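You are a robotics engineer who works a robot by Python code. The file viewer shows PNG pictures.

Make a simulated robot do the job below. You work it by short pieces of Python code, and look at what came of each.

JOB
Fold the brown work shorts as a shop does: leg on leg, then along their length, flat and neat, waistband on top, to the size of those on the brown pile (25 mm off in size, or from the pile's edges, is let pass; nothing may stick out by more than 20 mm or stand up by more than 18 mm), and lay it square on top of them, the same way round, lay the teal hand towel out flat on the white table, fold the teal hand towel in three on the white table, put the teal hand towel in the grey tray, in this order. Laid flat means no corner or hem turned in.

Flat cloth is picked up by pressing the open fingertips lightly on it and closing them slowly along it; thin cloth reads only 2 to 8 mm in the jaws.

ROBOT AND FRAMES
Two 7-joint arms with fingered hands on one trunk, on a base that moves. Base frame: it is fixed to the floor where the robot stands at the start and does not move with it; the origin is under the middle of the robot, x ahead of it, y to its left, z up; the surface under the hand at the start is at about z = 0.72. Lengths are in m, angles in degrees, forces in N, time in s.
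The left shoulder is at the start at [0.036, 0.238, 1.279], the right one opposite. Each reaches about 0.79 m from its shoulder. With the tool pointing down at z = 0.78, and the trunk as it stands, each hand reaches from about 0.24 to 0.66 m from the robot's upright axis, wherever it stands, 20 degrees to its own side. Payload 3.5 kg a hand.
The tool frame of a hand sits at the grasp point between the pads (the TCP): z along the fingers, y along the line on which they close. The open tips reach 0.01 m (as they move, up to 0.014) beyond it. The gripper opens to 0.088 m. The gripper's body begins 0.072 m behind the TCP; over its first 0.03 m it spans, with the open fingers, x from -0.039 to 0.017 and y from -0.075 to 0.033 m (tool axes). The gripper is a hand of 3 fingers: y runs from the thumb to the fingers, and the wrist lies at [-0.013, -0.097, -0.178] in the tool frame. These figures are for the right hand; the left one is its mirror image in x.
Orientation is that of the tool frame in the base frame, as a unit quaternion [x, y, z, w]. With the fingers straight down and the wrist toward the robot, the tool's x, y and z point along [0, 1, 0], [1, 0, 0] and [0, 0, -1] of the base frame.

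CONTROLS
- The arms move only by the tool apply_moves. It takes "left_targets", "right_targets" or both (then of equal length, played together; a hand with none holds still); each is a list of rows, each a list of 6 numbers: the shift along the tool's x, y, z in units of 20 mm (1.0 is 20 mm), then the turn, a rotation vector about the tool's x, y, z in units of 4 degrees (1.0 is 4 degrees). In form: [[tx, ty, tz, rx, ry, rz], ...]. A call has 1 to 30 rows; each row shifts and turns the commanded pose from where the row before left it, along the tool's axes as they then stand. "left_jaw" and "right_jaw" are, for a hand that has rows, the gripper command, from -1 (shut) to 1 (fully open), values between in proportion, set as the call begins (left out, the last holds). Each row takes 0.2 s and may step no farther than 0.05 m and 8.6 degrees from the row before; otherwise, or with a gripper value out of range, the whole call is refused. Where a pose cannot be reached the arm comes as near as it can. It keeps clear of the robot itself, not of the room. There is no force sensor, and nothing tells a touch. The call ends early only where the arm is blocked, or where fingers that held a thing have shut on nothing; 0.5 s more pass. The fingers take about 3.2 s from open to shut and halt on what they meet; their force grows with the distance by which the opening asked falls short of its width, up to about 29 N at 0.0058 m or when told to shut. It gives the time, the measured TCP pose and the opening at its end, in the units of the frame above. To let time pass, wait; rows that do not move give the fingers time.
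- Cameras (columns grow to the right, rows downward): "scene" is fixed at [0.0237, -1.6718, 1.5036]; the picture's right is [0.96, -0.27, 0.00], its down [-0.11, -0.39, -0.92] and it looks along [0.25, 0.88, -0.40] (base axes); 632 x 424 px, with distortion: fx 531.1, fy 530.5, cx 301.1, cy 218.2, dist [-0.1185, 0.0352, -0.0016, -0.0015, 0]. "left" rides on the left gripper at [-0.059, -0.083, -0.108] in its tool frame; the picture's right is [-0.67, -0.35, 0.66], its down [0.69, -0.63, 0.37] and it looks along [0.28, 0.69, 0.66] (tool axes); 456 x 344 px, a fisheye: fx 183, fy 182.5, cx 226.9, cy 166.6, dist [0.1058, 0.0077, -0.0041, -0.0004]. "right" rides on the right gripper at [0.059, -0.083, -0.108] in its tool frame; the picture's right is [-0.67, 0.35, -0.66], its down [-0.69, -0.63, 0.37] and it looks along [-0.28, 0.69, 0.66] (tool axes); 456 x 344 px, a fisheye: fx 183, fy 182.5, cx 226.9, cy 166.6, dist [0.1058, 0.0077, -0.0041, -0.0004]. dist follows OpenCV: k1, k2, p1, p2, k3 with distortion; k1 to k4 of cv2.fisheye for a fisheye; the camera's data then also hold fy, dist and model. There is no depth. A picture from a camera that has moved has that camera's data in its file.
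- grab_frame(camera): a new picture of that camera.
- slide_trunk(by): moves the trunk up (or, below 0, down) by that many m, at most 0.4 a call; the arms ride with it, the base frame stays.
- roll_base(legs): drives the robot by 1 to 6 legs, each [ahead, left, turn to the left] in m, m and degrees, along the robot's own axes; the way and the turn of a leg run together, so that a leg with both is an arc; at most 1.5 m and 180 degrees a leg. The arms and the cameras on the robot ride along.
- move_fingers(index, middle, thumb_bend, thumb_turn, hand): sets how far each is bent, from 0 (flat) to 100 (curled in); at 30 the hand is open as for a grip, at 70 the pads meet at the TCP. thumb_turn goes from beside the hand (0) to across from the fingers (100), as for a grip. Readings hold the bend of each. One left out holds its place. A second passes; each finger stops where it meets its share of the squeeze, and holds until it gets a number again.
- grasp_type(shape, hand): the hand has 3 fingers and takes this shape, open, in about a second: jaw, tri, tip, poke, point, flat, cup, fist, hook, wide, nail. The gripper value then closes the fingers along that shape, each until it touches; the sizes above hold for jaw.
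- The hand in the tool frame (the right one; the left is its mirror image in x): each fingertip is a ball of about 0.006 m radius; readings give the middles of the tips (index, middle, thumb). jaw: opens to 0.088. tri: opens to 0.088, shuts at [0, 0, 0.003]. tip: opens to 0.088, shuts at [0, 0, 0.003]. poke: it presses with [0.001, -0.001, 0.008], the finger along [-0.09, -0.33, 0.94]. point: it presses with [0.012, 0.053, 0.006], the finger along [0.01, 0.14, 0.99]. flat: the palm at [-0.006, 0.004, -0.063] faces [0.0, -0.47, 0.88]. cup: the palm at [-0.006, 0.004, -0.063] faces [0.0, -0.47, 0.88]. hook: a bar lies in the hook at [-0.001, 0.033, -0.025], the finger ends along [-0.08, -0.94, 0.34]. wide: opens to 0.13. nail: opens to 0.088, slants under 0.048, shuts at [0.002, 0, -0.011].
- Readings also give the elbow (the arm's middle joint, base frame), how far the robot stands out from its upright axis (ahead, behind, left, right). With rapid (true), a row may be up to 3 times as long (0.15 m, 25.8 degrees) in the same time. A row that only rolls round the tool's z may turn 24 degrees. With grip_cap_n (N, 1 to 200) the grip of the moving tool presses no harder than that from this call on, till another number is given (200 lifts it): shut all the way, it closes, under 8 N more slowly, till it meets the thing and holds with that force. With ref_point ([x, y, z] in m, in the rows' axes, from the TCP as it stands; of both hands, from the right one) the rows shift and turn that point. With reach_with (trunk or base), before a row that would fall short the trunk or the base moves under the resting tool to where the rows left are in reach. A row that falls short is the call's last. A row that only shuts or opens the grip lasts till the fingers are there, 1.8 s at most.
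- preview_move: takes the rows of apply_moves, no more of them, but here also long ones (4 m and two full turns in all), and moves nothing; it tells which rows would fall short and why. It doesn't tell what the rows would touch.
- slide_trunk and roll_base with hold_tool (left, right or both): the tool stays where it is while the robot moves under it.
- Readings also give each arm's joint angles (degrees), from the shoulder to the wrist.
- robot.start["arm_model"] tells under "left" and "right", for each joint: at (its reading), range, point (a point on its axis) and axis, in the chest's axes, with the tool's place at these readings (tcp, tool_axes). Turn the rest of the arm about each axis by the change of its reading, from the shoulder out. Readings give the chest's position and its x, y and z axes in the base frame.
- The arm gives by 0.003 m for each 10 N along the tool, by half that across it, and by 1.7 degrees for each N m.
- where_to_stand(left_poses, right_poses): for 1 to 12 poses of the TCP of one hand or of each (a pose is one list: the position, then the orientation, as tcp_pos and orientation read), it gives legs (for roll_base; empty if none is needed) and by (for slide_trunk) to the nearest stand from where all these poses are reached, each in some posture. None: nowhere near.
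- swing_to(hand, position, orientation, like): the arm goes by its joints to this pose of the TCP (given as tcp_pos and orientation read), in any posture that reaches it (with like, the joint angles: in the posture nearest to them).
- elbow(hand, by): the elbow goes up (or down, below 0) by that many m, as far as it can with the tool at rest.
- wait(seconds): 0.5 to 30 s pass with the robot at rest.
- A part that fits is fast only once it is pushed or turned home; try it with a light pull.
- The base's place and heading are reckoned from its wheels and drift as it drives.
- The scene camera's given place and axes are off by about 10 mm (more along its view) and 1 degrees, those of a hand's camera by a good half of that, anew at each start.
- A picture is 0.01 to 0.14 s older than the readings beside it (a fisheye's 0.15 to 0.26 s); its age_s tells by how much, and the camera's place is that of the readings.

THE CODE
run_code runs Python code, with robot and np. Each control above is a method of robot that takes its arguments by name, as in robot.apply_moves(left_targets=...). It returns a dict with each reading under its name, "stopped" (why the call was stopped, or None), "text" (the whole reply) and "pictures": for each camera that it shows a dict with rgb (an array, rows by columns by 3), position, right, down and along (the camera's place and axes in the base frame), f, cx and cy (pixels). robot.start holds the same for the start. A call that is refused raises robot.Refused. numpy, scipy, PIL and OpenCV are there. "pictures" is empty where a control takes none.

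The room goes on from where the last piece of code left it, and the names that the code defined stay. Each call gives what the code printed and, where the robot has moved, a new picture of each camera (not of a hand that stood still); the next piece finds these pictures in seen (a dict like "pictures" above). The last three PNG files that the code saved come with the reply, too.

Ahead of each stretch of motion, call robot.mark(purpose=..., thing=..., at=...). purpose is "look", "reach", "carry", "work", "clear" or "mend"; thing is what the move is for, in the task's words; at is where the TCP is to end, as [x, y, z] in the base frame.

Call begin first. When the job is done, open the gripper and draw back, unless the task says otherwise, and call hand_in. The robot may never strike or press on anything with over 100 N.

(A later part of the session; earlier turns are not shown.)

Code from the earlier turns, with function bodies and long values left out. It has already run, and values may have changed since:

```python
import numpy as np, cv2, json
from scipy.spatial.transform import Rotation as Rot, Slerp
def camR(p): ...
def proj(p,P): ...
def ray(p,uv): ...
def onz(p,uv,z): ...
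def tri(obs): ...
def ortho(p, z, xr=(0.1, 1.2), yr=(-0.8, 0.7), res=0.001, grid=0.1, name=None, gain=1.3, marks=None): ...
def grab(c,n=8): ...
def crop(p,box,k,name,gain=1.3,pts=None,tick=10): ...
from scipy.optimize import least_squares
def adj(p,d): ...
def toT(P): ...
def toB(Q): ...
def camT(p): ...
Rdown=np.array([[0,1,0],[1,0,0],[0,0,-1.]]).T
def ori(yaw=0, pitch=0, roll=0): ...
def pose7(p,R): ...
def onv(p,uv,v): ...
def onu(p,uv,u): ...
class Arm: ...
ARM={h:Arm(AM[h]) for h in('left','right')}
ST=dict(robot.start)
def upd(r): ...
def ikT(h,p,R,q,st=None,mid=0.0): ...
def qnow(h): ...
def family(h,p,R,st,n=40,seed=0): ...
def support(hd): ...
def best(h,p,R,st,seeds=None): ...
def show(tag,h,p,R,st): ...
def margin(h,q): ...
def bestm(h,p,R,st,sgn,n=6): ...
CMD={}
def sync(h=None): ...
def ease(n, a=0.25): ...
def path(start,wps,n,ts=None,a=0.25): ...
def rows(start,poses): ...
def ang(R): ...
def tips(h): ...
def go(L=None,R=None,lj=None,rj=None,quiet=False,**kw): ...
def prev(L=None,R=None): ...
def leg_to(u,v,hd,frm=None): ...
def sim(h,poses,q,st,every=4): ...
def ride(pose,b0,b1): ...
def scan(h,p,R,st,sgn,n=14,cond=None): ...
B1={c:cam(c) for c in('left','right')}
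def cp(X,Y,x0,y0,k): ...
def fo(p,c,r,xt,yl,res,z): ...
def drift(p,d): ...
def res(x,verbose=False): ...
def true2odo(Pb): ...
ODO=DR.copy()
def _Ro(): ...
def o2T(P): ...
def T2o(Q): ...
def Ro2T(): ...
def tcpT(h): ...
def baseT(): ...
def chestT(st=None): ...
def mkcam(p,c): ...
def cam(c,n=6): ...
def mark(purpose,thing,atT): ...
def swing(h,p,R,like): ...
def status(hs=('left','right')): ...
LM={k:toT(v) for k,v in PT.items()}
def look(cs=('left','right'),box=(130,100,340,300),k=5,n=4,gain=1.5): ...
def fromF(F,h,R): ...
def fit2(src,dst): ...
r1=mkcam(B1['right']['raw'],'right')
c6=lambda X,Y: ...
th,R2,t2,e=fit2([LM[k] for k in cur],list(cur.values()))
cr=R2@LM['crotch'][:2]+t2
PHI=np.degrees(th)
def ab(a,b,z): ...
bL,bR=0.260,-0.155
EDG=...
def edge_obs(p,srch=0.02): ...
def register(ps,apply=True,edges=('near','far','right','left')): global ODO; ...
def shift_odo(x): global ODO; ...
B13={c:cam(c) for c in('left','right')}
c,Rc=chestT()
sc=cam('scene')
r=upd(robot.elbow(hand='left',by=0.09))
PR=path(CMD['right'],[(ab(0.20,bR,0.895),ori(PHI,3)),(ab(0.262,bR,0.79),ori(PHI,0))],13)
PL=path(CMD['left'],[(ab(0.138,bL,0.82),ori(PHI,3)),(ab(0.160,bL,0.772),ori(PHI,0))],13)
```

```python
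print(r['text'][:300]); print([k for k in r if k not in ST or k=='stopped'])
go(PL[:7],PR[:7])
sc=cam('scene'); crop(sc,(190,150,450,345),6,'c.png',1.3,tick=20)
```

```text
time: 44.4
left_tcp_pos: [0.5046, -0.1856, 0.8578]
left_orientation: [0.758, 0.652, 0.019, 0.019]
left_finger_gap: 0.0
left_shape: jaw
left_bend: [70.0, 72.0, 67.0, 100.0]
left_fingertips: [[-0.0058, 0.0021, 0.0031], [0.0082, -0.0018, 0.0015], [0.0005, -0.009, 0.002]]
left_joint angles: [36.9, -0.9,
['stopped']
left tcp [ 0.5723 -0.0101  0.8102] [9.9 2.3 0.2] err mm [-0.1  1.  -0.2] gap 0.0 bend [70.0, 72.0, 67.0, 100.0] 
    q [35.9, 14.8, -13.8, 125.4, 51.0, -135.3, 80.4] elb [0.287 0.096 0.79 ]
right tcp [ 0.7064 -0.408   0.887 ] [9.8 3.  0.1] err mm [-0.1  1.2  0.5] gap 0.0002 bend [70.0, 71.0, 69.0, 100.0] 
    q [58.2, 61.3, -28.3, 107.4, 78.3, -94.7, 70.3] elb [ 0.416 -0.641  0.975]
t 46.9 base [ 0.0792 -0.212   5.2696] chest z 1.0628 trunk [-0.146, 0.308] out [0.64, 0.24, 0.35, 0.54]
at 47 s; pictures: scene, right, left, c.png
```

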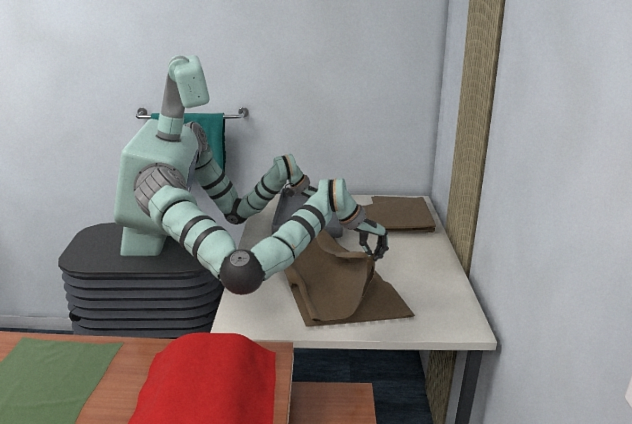

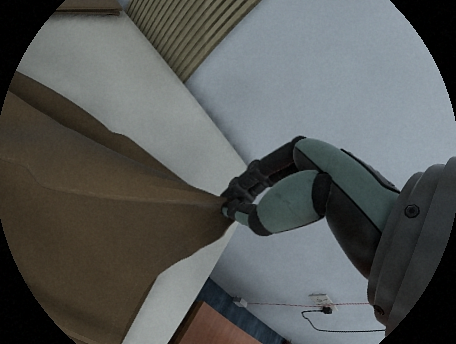

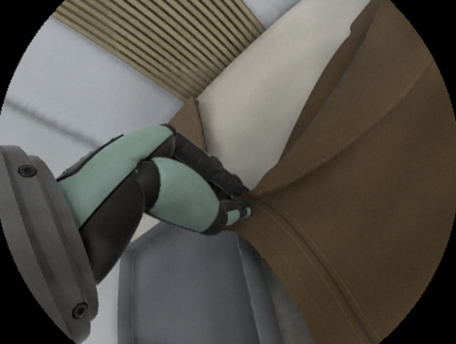

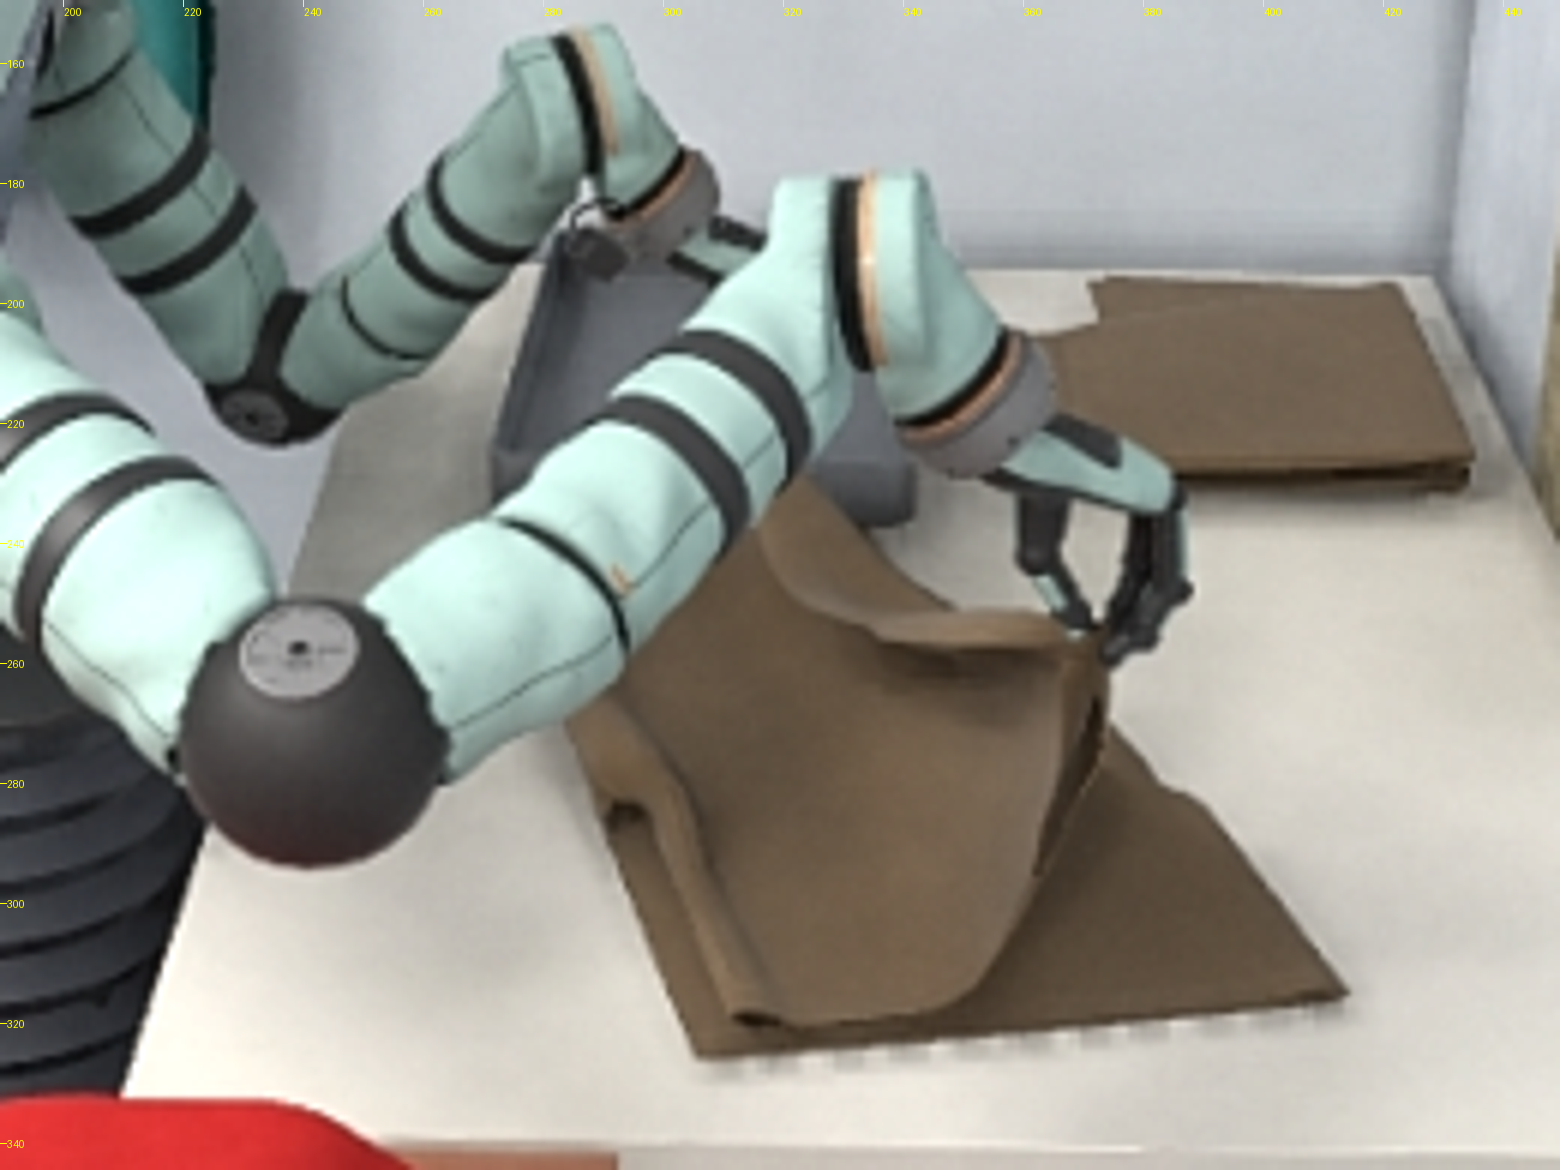

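```python
def toab(P): P=np.atleast_2d(P); return np.c_[(P[:,:2]-cr)@R2,P[:,2]]
c6=lambda X,Y:cp(X,Y,190,150,6)
print('bottom inner hem',toab(onz(sc,c6(696,1055),0.724)),'outer',toab(onz(sc,c6(1352,992),0.73)))
print('top inner hem',toab(onz(sc,c6(733,1020),0.731)),'crotch',toab(onz(sc,c6(606,825),0.726)))
B14={c:cam(c) for c in('left','right')}
crop(B14['right'],(0,80,260,344),5,'a.png',2.0,tick=20); crop(B14['left'],(200,0,456,344),4,'b.png',2.0,tick=20)
crop(sc,(270,225,400,335),12,'c.png',1.6,tick=10)
```

```text
bottom inner hem [[ 0.0338 -0.1843  0.724 ]] outer [[ 0.3163 -0.1883  0.73  ]]
top inner hem [[ 0.0513 -0.1714  0.731 ]] crotch [[ 0.0175 -0.0006  0.726 ]]
at 47 s; pictures: a.png, b.png, c.png
```

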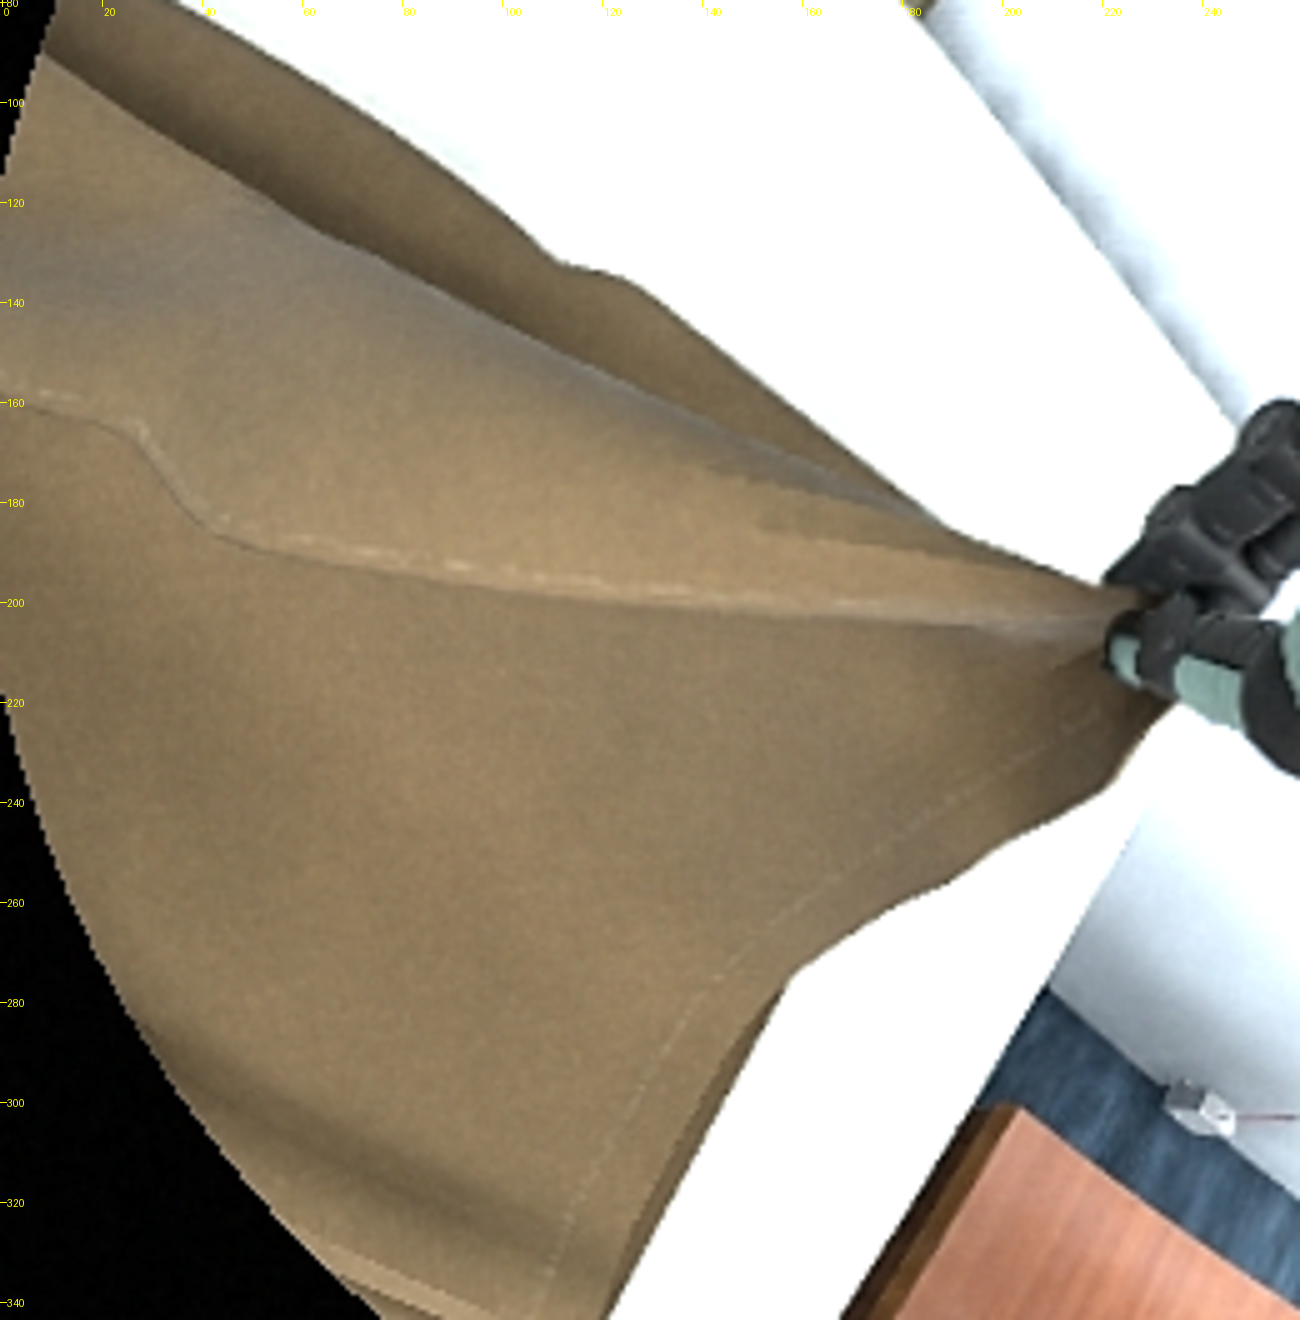

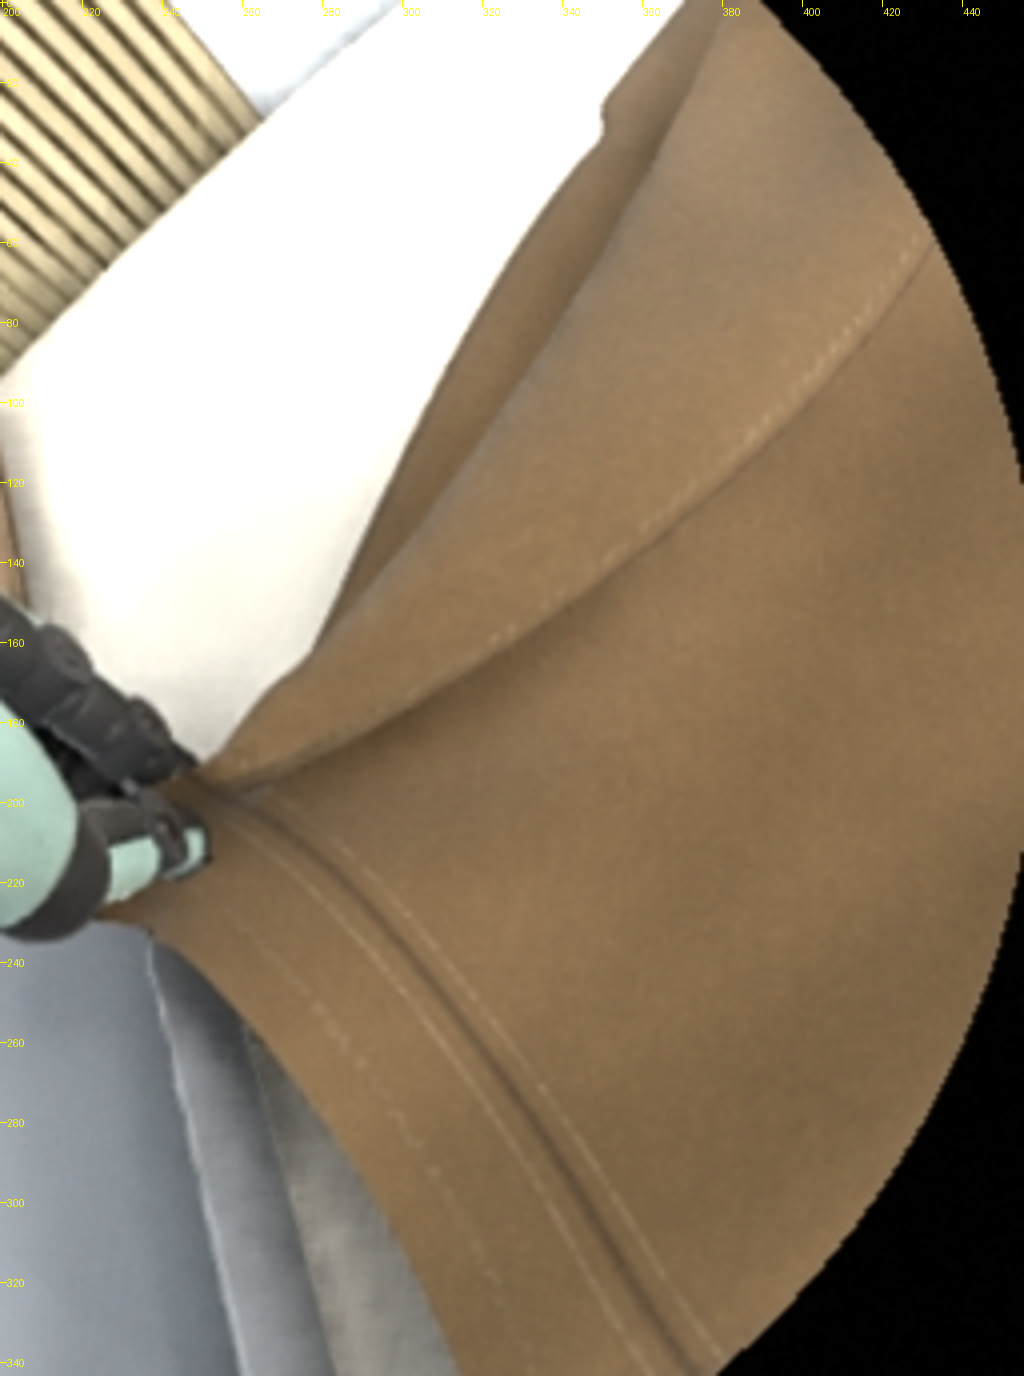

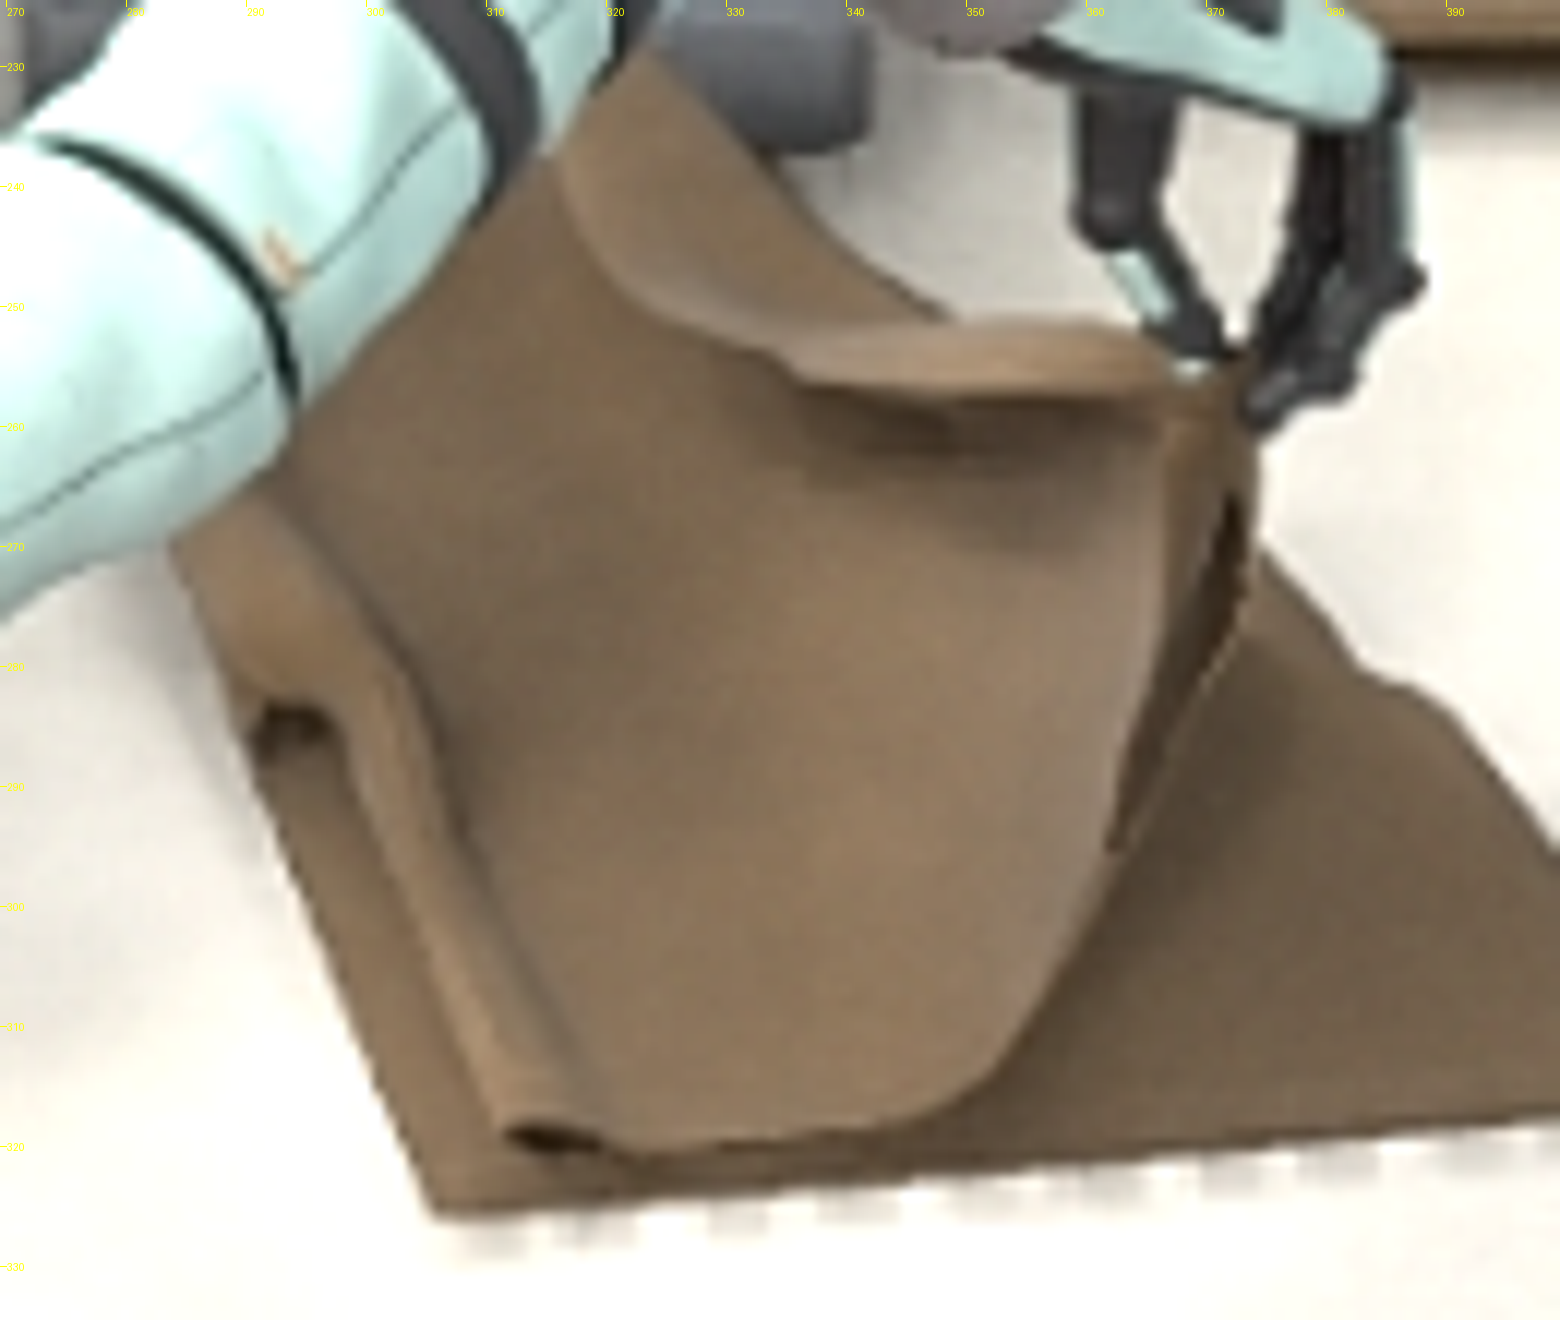

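```python
PR=path(CMD['right'],[(ab(0.135,bR,0.945),ori(PHI,3)),(ab(0.065,bR,0.982),ori(PHI,3))],9)
PL=path(CMD['left'],[(ab(0.095,bL,0.85),ori(PHI,3)),(ab(0.05,bL,0.875),ori(PHI,3))],9)
prev(PL,PR); sim('left',PL,qnow('left'),None,2); sim('right',PR,qnow('right'),None)
b=baseT(); Rb=Rot.from_euler('z',b[2],degrees=True).as_matrix()
for X in(0.74,0.77,0.80,0.83,0.86):
    print('X',X); 
    t=robot.preview_move(right_targets=rows(CMD['right'],[(Rb@[X,-0.24,0.78]+[b[0],b[1],0],ori(b[2],0))]))['text']; print(t.split('right fingertips')[0])
```

```text
left hand would fall short: row 8, 9 (row 8: joint 4, 6 at its end (1 is at the shoulder); short by 0.012 m and 0.0 degrees; another posture of the arm reaches the last pose; with reach_with the robot looks for a place from which the rows are in reach)
left fingertips at the last pose, as now bent (base frame): [[0.447, -0.18, 0.872], [0.445, -0.164, 0.873], [0.437, -0.172, 0.873]]
right fingertips at the last pose, as now bent (base frame): [[0.405, -0.581, 0.979], [0.401, -0.593, 0.98], [0.395, -0.584, 0.981]]
left 1 [ 0.562 -0.013  0.821] e0.000 m16 [  36.   13.  -13.  128.   53. -140.   82.] [0.29 0.09 0.79]
left 3 [ 0.536 -0.018  0.842] e0.000 m10 [  35.    5.  -10.  134.   55. -153.   83.] [0.28 0.05 0.78]
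left 5 [ 0.509 -0.022  0.86 ] e0.000 m3 [  33.  -10.   -7.  140.   48. -160.   74.] [ 0.27 -0.03  0.78]
left 7 [ 0.484 -0.027  0.873] e0.008 m1 [  33.  -21.   -5.  142.   33. -158.   60.] [ 0.26 -0.08  0.8 ]
left 8 [ 0.481 -0.027  0.875] e0.010 m1 [  33.  -21.   -6.  142.   35. -161.   62.] [ 0.26 -0.08  0.8 ]
right 3 [ 0.651 -0.419  0.934] e0.000 m24 [ 58.  73. -26. 120.  89. -98.  79.] [ 0.39 -0.67  1.02]
right 7 [ 0.572 -0.433  0.979] e0.000 m9 [ 56.  91. -19. 134. 102. -95.  86.] [ 0.34 -0.71  1.09]
right 8 [ 0.567 -0.434  0.982] e0.000 m8 [ 56.  92. -19. 135. 102. -94.  86.] [ 0.33 -0.71  1.1 ]
X 0.74
every row is in reach

X 0.77
every row is in reach

X 0.8
right hand would fall short: row 1 (row 1: the arm is stretched; short by 0.012 m and 0.0 degrees; the last pose is in reach with the trunk moved by -0.1 m; with reach_with the robot looks for a place from which the rows are in reach)

X 0.83
right hand would fall short: row 1 (row 1: the arm is stretched; short by 0.042 m and 1.0 degrees; the last pose is in reach with the trunk moved by -0.1 m; with reach_with the robot looks for a place from which the rows are in reach)

X 0.86
right hand would fall short: row 1 (row 1: the arm is stretched; short by 0.073 m and 2.0 degrees; no clear posture reaches the last pose from here; it does with the base 0.1 m ahead and 0.0 to the left and the trunk moved by -0.15; with reach_with the robot looks for a place from which the rows are in reach)
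at 47 s; pictures: scene
```

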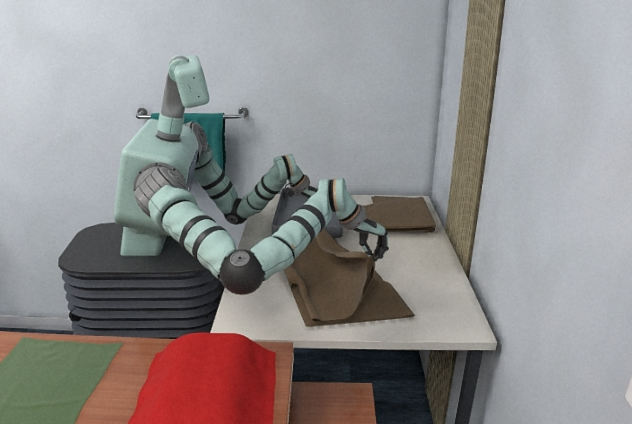

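```python
mark('mend','brown work shorts',ab(0.06,bR,0.982))
b=baseT(); d=R2@np.array([-0.06,0])
r=upd(robot.roll_base(legs=[leg_to(b[0]+d[0],b[1]+d[1],b[2])])); sync()
PR=path(CMD['right'],[(ab(0.10,bR-0.002,0.94),ori(PHI,3)),(ab(0.062,bR-0.004,0.98),ori(PHI,3))],8)
PL=path(CMD['left'],[(ab(0.07,bL,0.843),ori(PHI,3)),(ab(0.056,bL,0.87),ori(PHI,3))],8)
go(PL,PR)
sc=cam('scene'); crop(sc,(240,190,430,335),8,'c.png',1.5,tick=10)
B15={c:cam(c) for c in('left','right')}
register(list(B15.values()),False)
outl=np.array([np.r_[R2@LM[k][:2]+t2,0] for k in('wF','nF','hFo','hFi','crotch','T')])
ortho(B15['right'],0.726,xr=(0.35,0.9),yr=(-0.55,0.1),res=0.0006,grid=0.05,name='b.png',gain=1.7,marks=[outl])
ortho(B15['left'],0.728,xr=(0.35,0.9),yr=(-0.55,0.1),res=0.0006,grid=0.05,name='a.png',gain=1.7,marks=[outl])
```

```text
left tcp [ 0.4863 -0.0266  0.8705] [ 9.9  2.9 -0.1] err mm [-0.1 -0.3  0.5] gap 0.0 bend [70.0, 72.0, 67.0, 100.0] 
    q [39.9, -3.8, -4.0, 133.6, 59.3, -165.1, 83.6] elb [ 0.242 -0.009  0.792]
right tcp [ 0.564  -0.4382  0.9801] [ 9.8  3.  -0. ] err mm [-0.3 -0.2  0.1] gap 0.0002 bend [70.0, 71.0, 69.0, 100.0] 
    q [60.7, 79.2, -21.2, 124.7, 100.0, -103.3, 83.3] elb [ 0.32  -0.699  1.052]
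t 50.6 base [ 0.0208 -0.224   5.5696] chest z 1.0632 trunk [-0.146, 0.308] out [0.56, 0.25, 0.31, 0.57]
far 47 off mm -2.4 res -0.01 0.29
right 22 off mm -1.7 res -0.21 1.76
left 4 off mm -5.5 res -1.47 0.18
corr [-2.4  1.6] -0.04
at 51 s; pictures: scene, right, left, c.png, b.png, a.png
```

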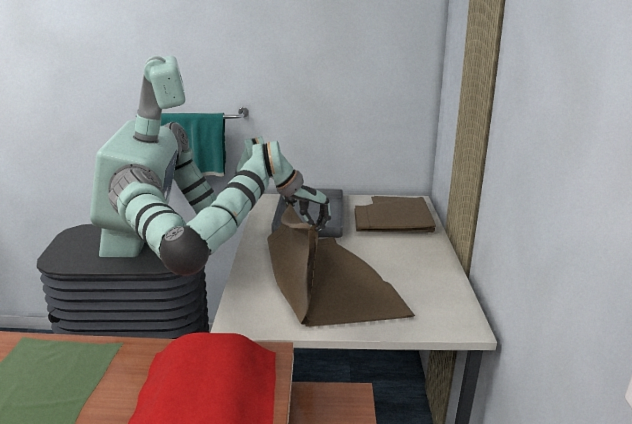

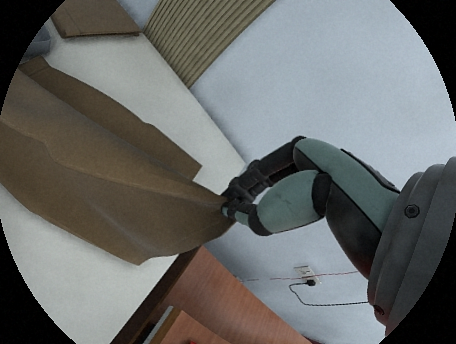

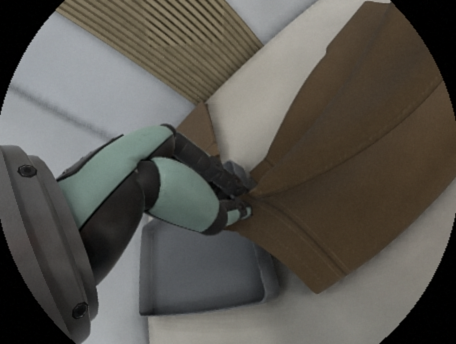

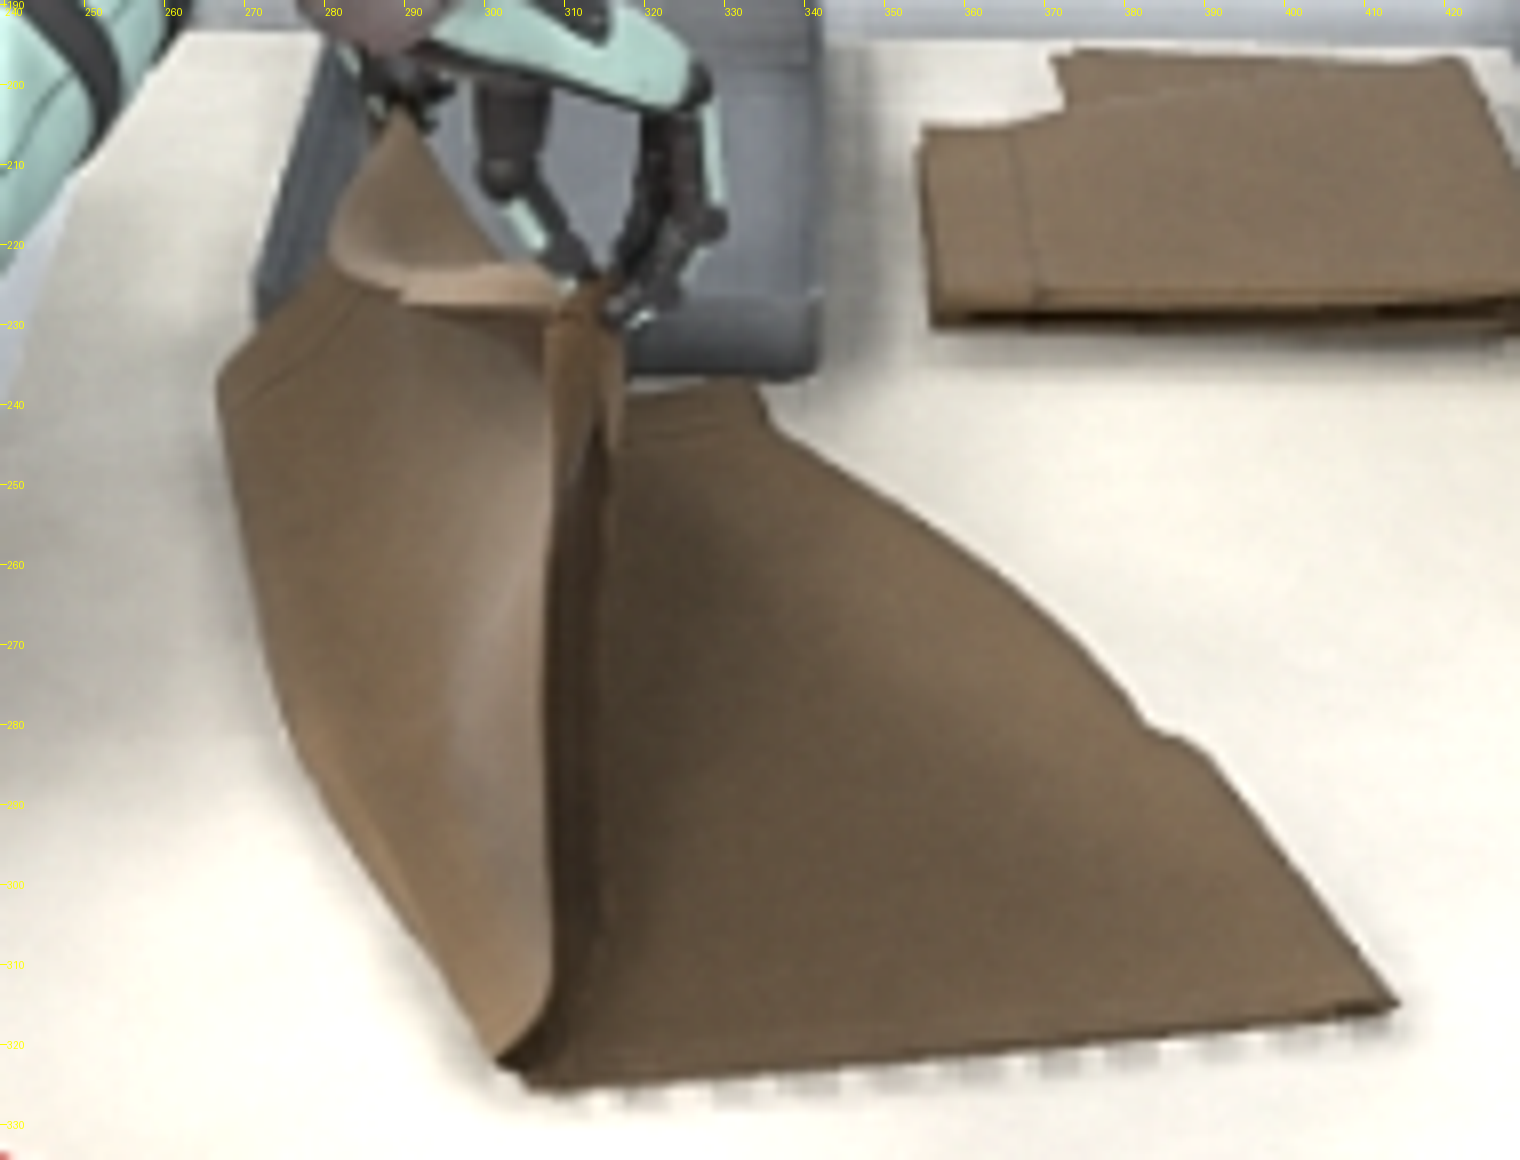

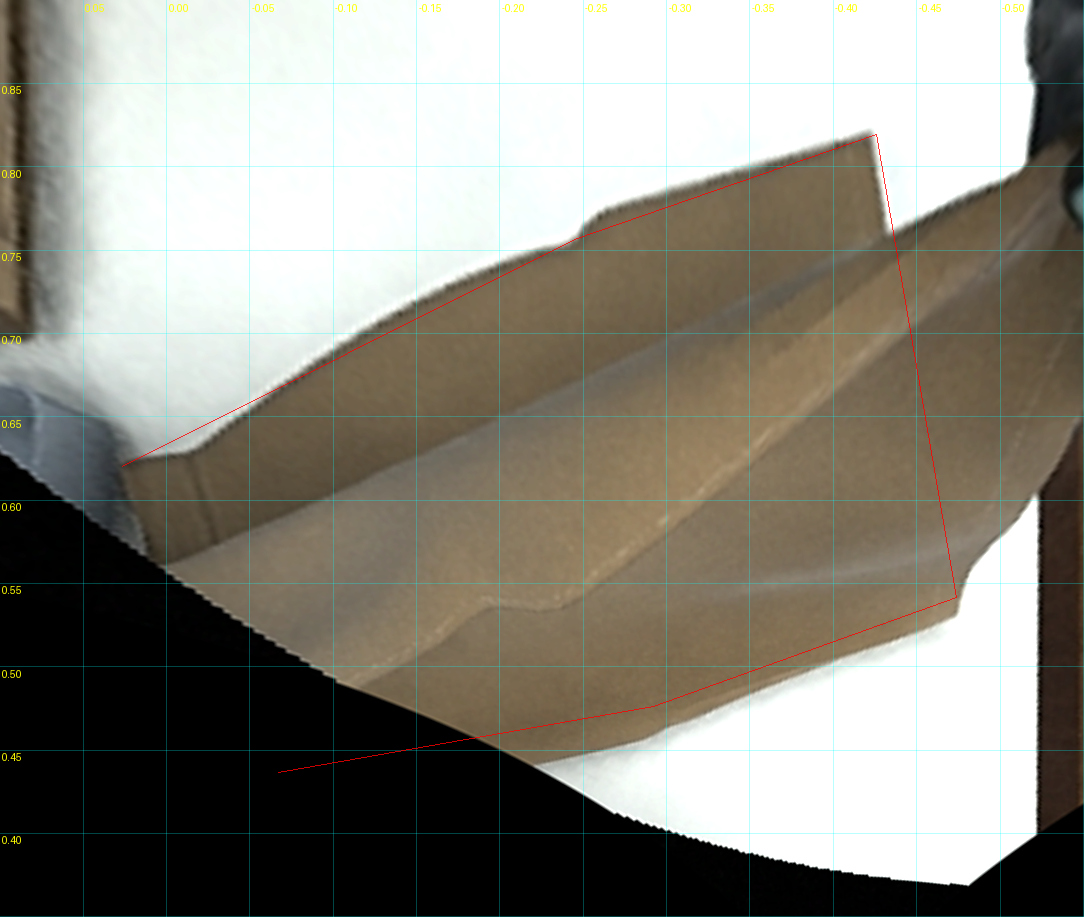

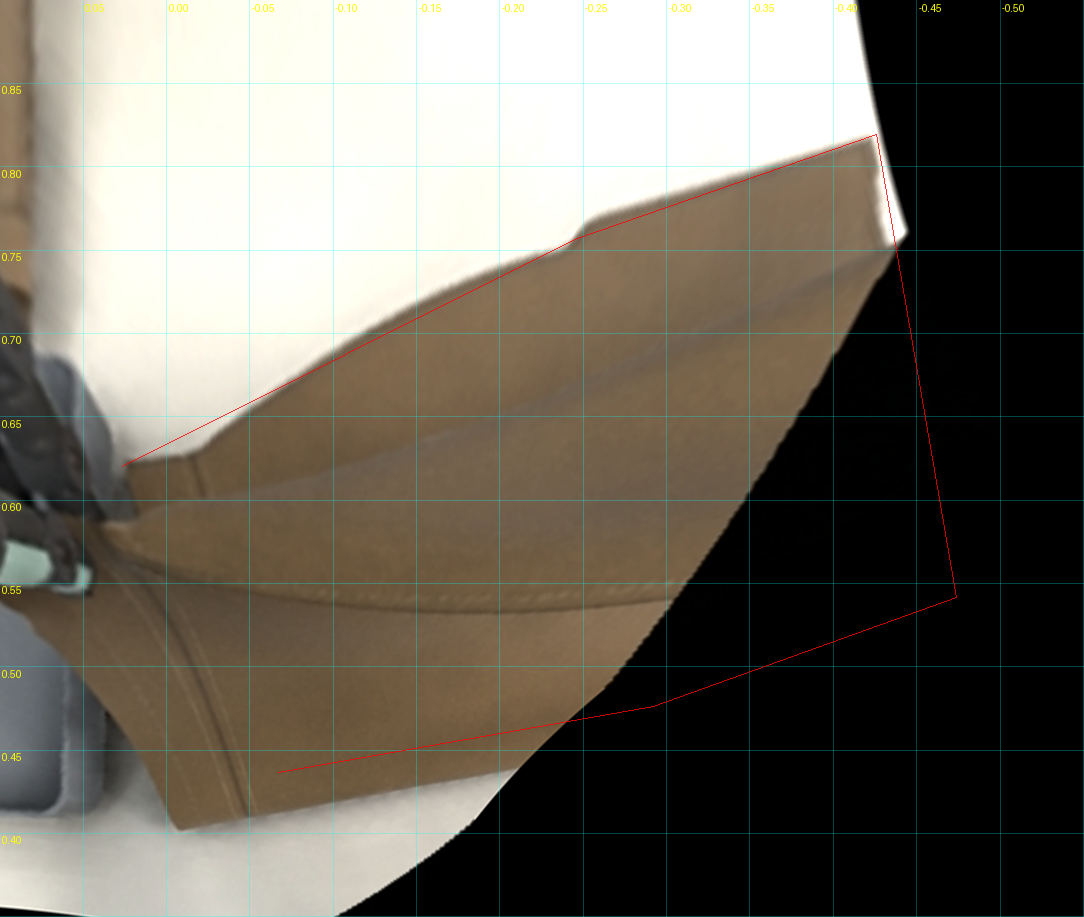

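```python
mark('work','brown work shorts',ab(0.275,bR,0.755))
bR2=bR-0.004
PR=path(CMD['right'],[(ab(0.143,bR2,0.902),ori(PHI,3)),(ab(0.222,bR2,0.817),ori(PHI,3)),(ab(0.272,bR2,0.758),ori(PHI,3))],16,ts=[0.36,0.76,1])
PL=path(CMD['left'],[(ab(0.098,bL,0.832),ori(PHI,3)),(ab(0.138,bL,0.789),ori(PHI,3)),(ab(0.163,bL,0.758),ori(PHI,3))],16,ts=[0.36,0.76,1])
go(PL,PR)
sc=cam('scene'); crop(sc,(240,190,430,335),8,'c.png',1.5,tick=10)
B16={c:cam(c) for c in('left','right')}
ortho(B16['right'],0.73,xr=(0.35,0.9),yr=(-0.55,0.1),res=0.0006,grid=0.05,name='b.png',gain=1.7,marks=[outl])
ortho(B16['left'],0.73,xr=(0.35,0.9),yr=(-0.55,0.1),res=0.0006,grid=0.05,name='a.png',gain=1.7,marks=[outl])
```

```text
left tcp [ 0.591  -0.0077  0.7585] [ 9.9  3.2 -0. ] err mm [-0.9  0.2  0.5] gap 0.0 bend [70.0, 72.0, 67.0, 100.0] 
    q [42.1, 24.5, -20.9, 105.1, 42.2, -106.2, 73.1] elb [0.257 0.127 0.82 ]
right tcp [ 0.7704 -0.4029  0.7589] [ 9.8  3.  -0. ] err mm [-0.8 -1.   0.9] gap 0.0002 bend [70.0, 71.0, 69.0, 100.0] 
    q [64.7, 40.3, -35.3, 63.4, 59.7, -65.9, 41.8] elb [ 0.403 -0.554  0.932]
t 55.2 base [ 0.0208 -0.224   5.5696] chest z 1.0632 trunk [-0.146, 0.308] out [0.76, 0.25, 0.4, 0.44]
at 55 s; pictures: scene, right, left, c.png, b.png, a.png
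```

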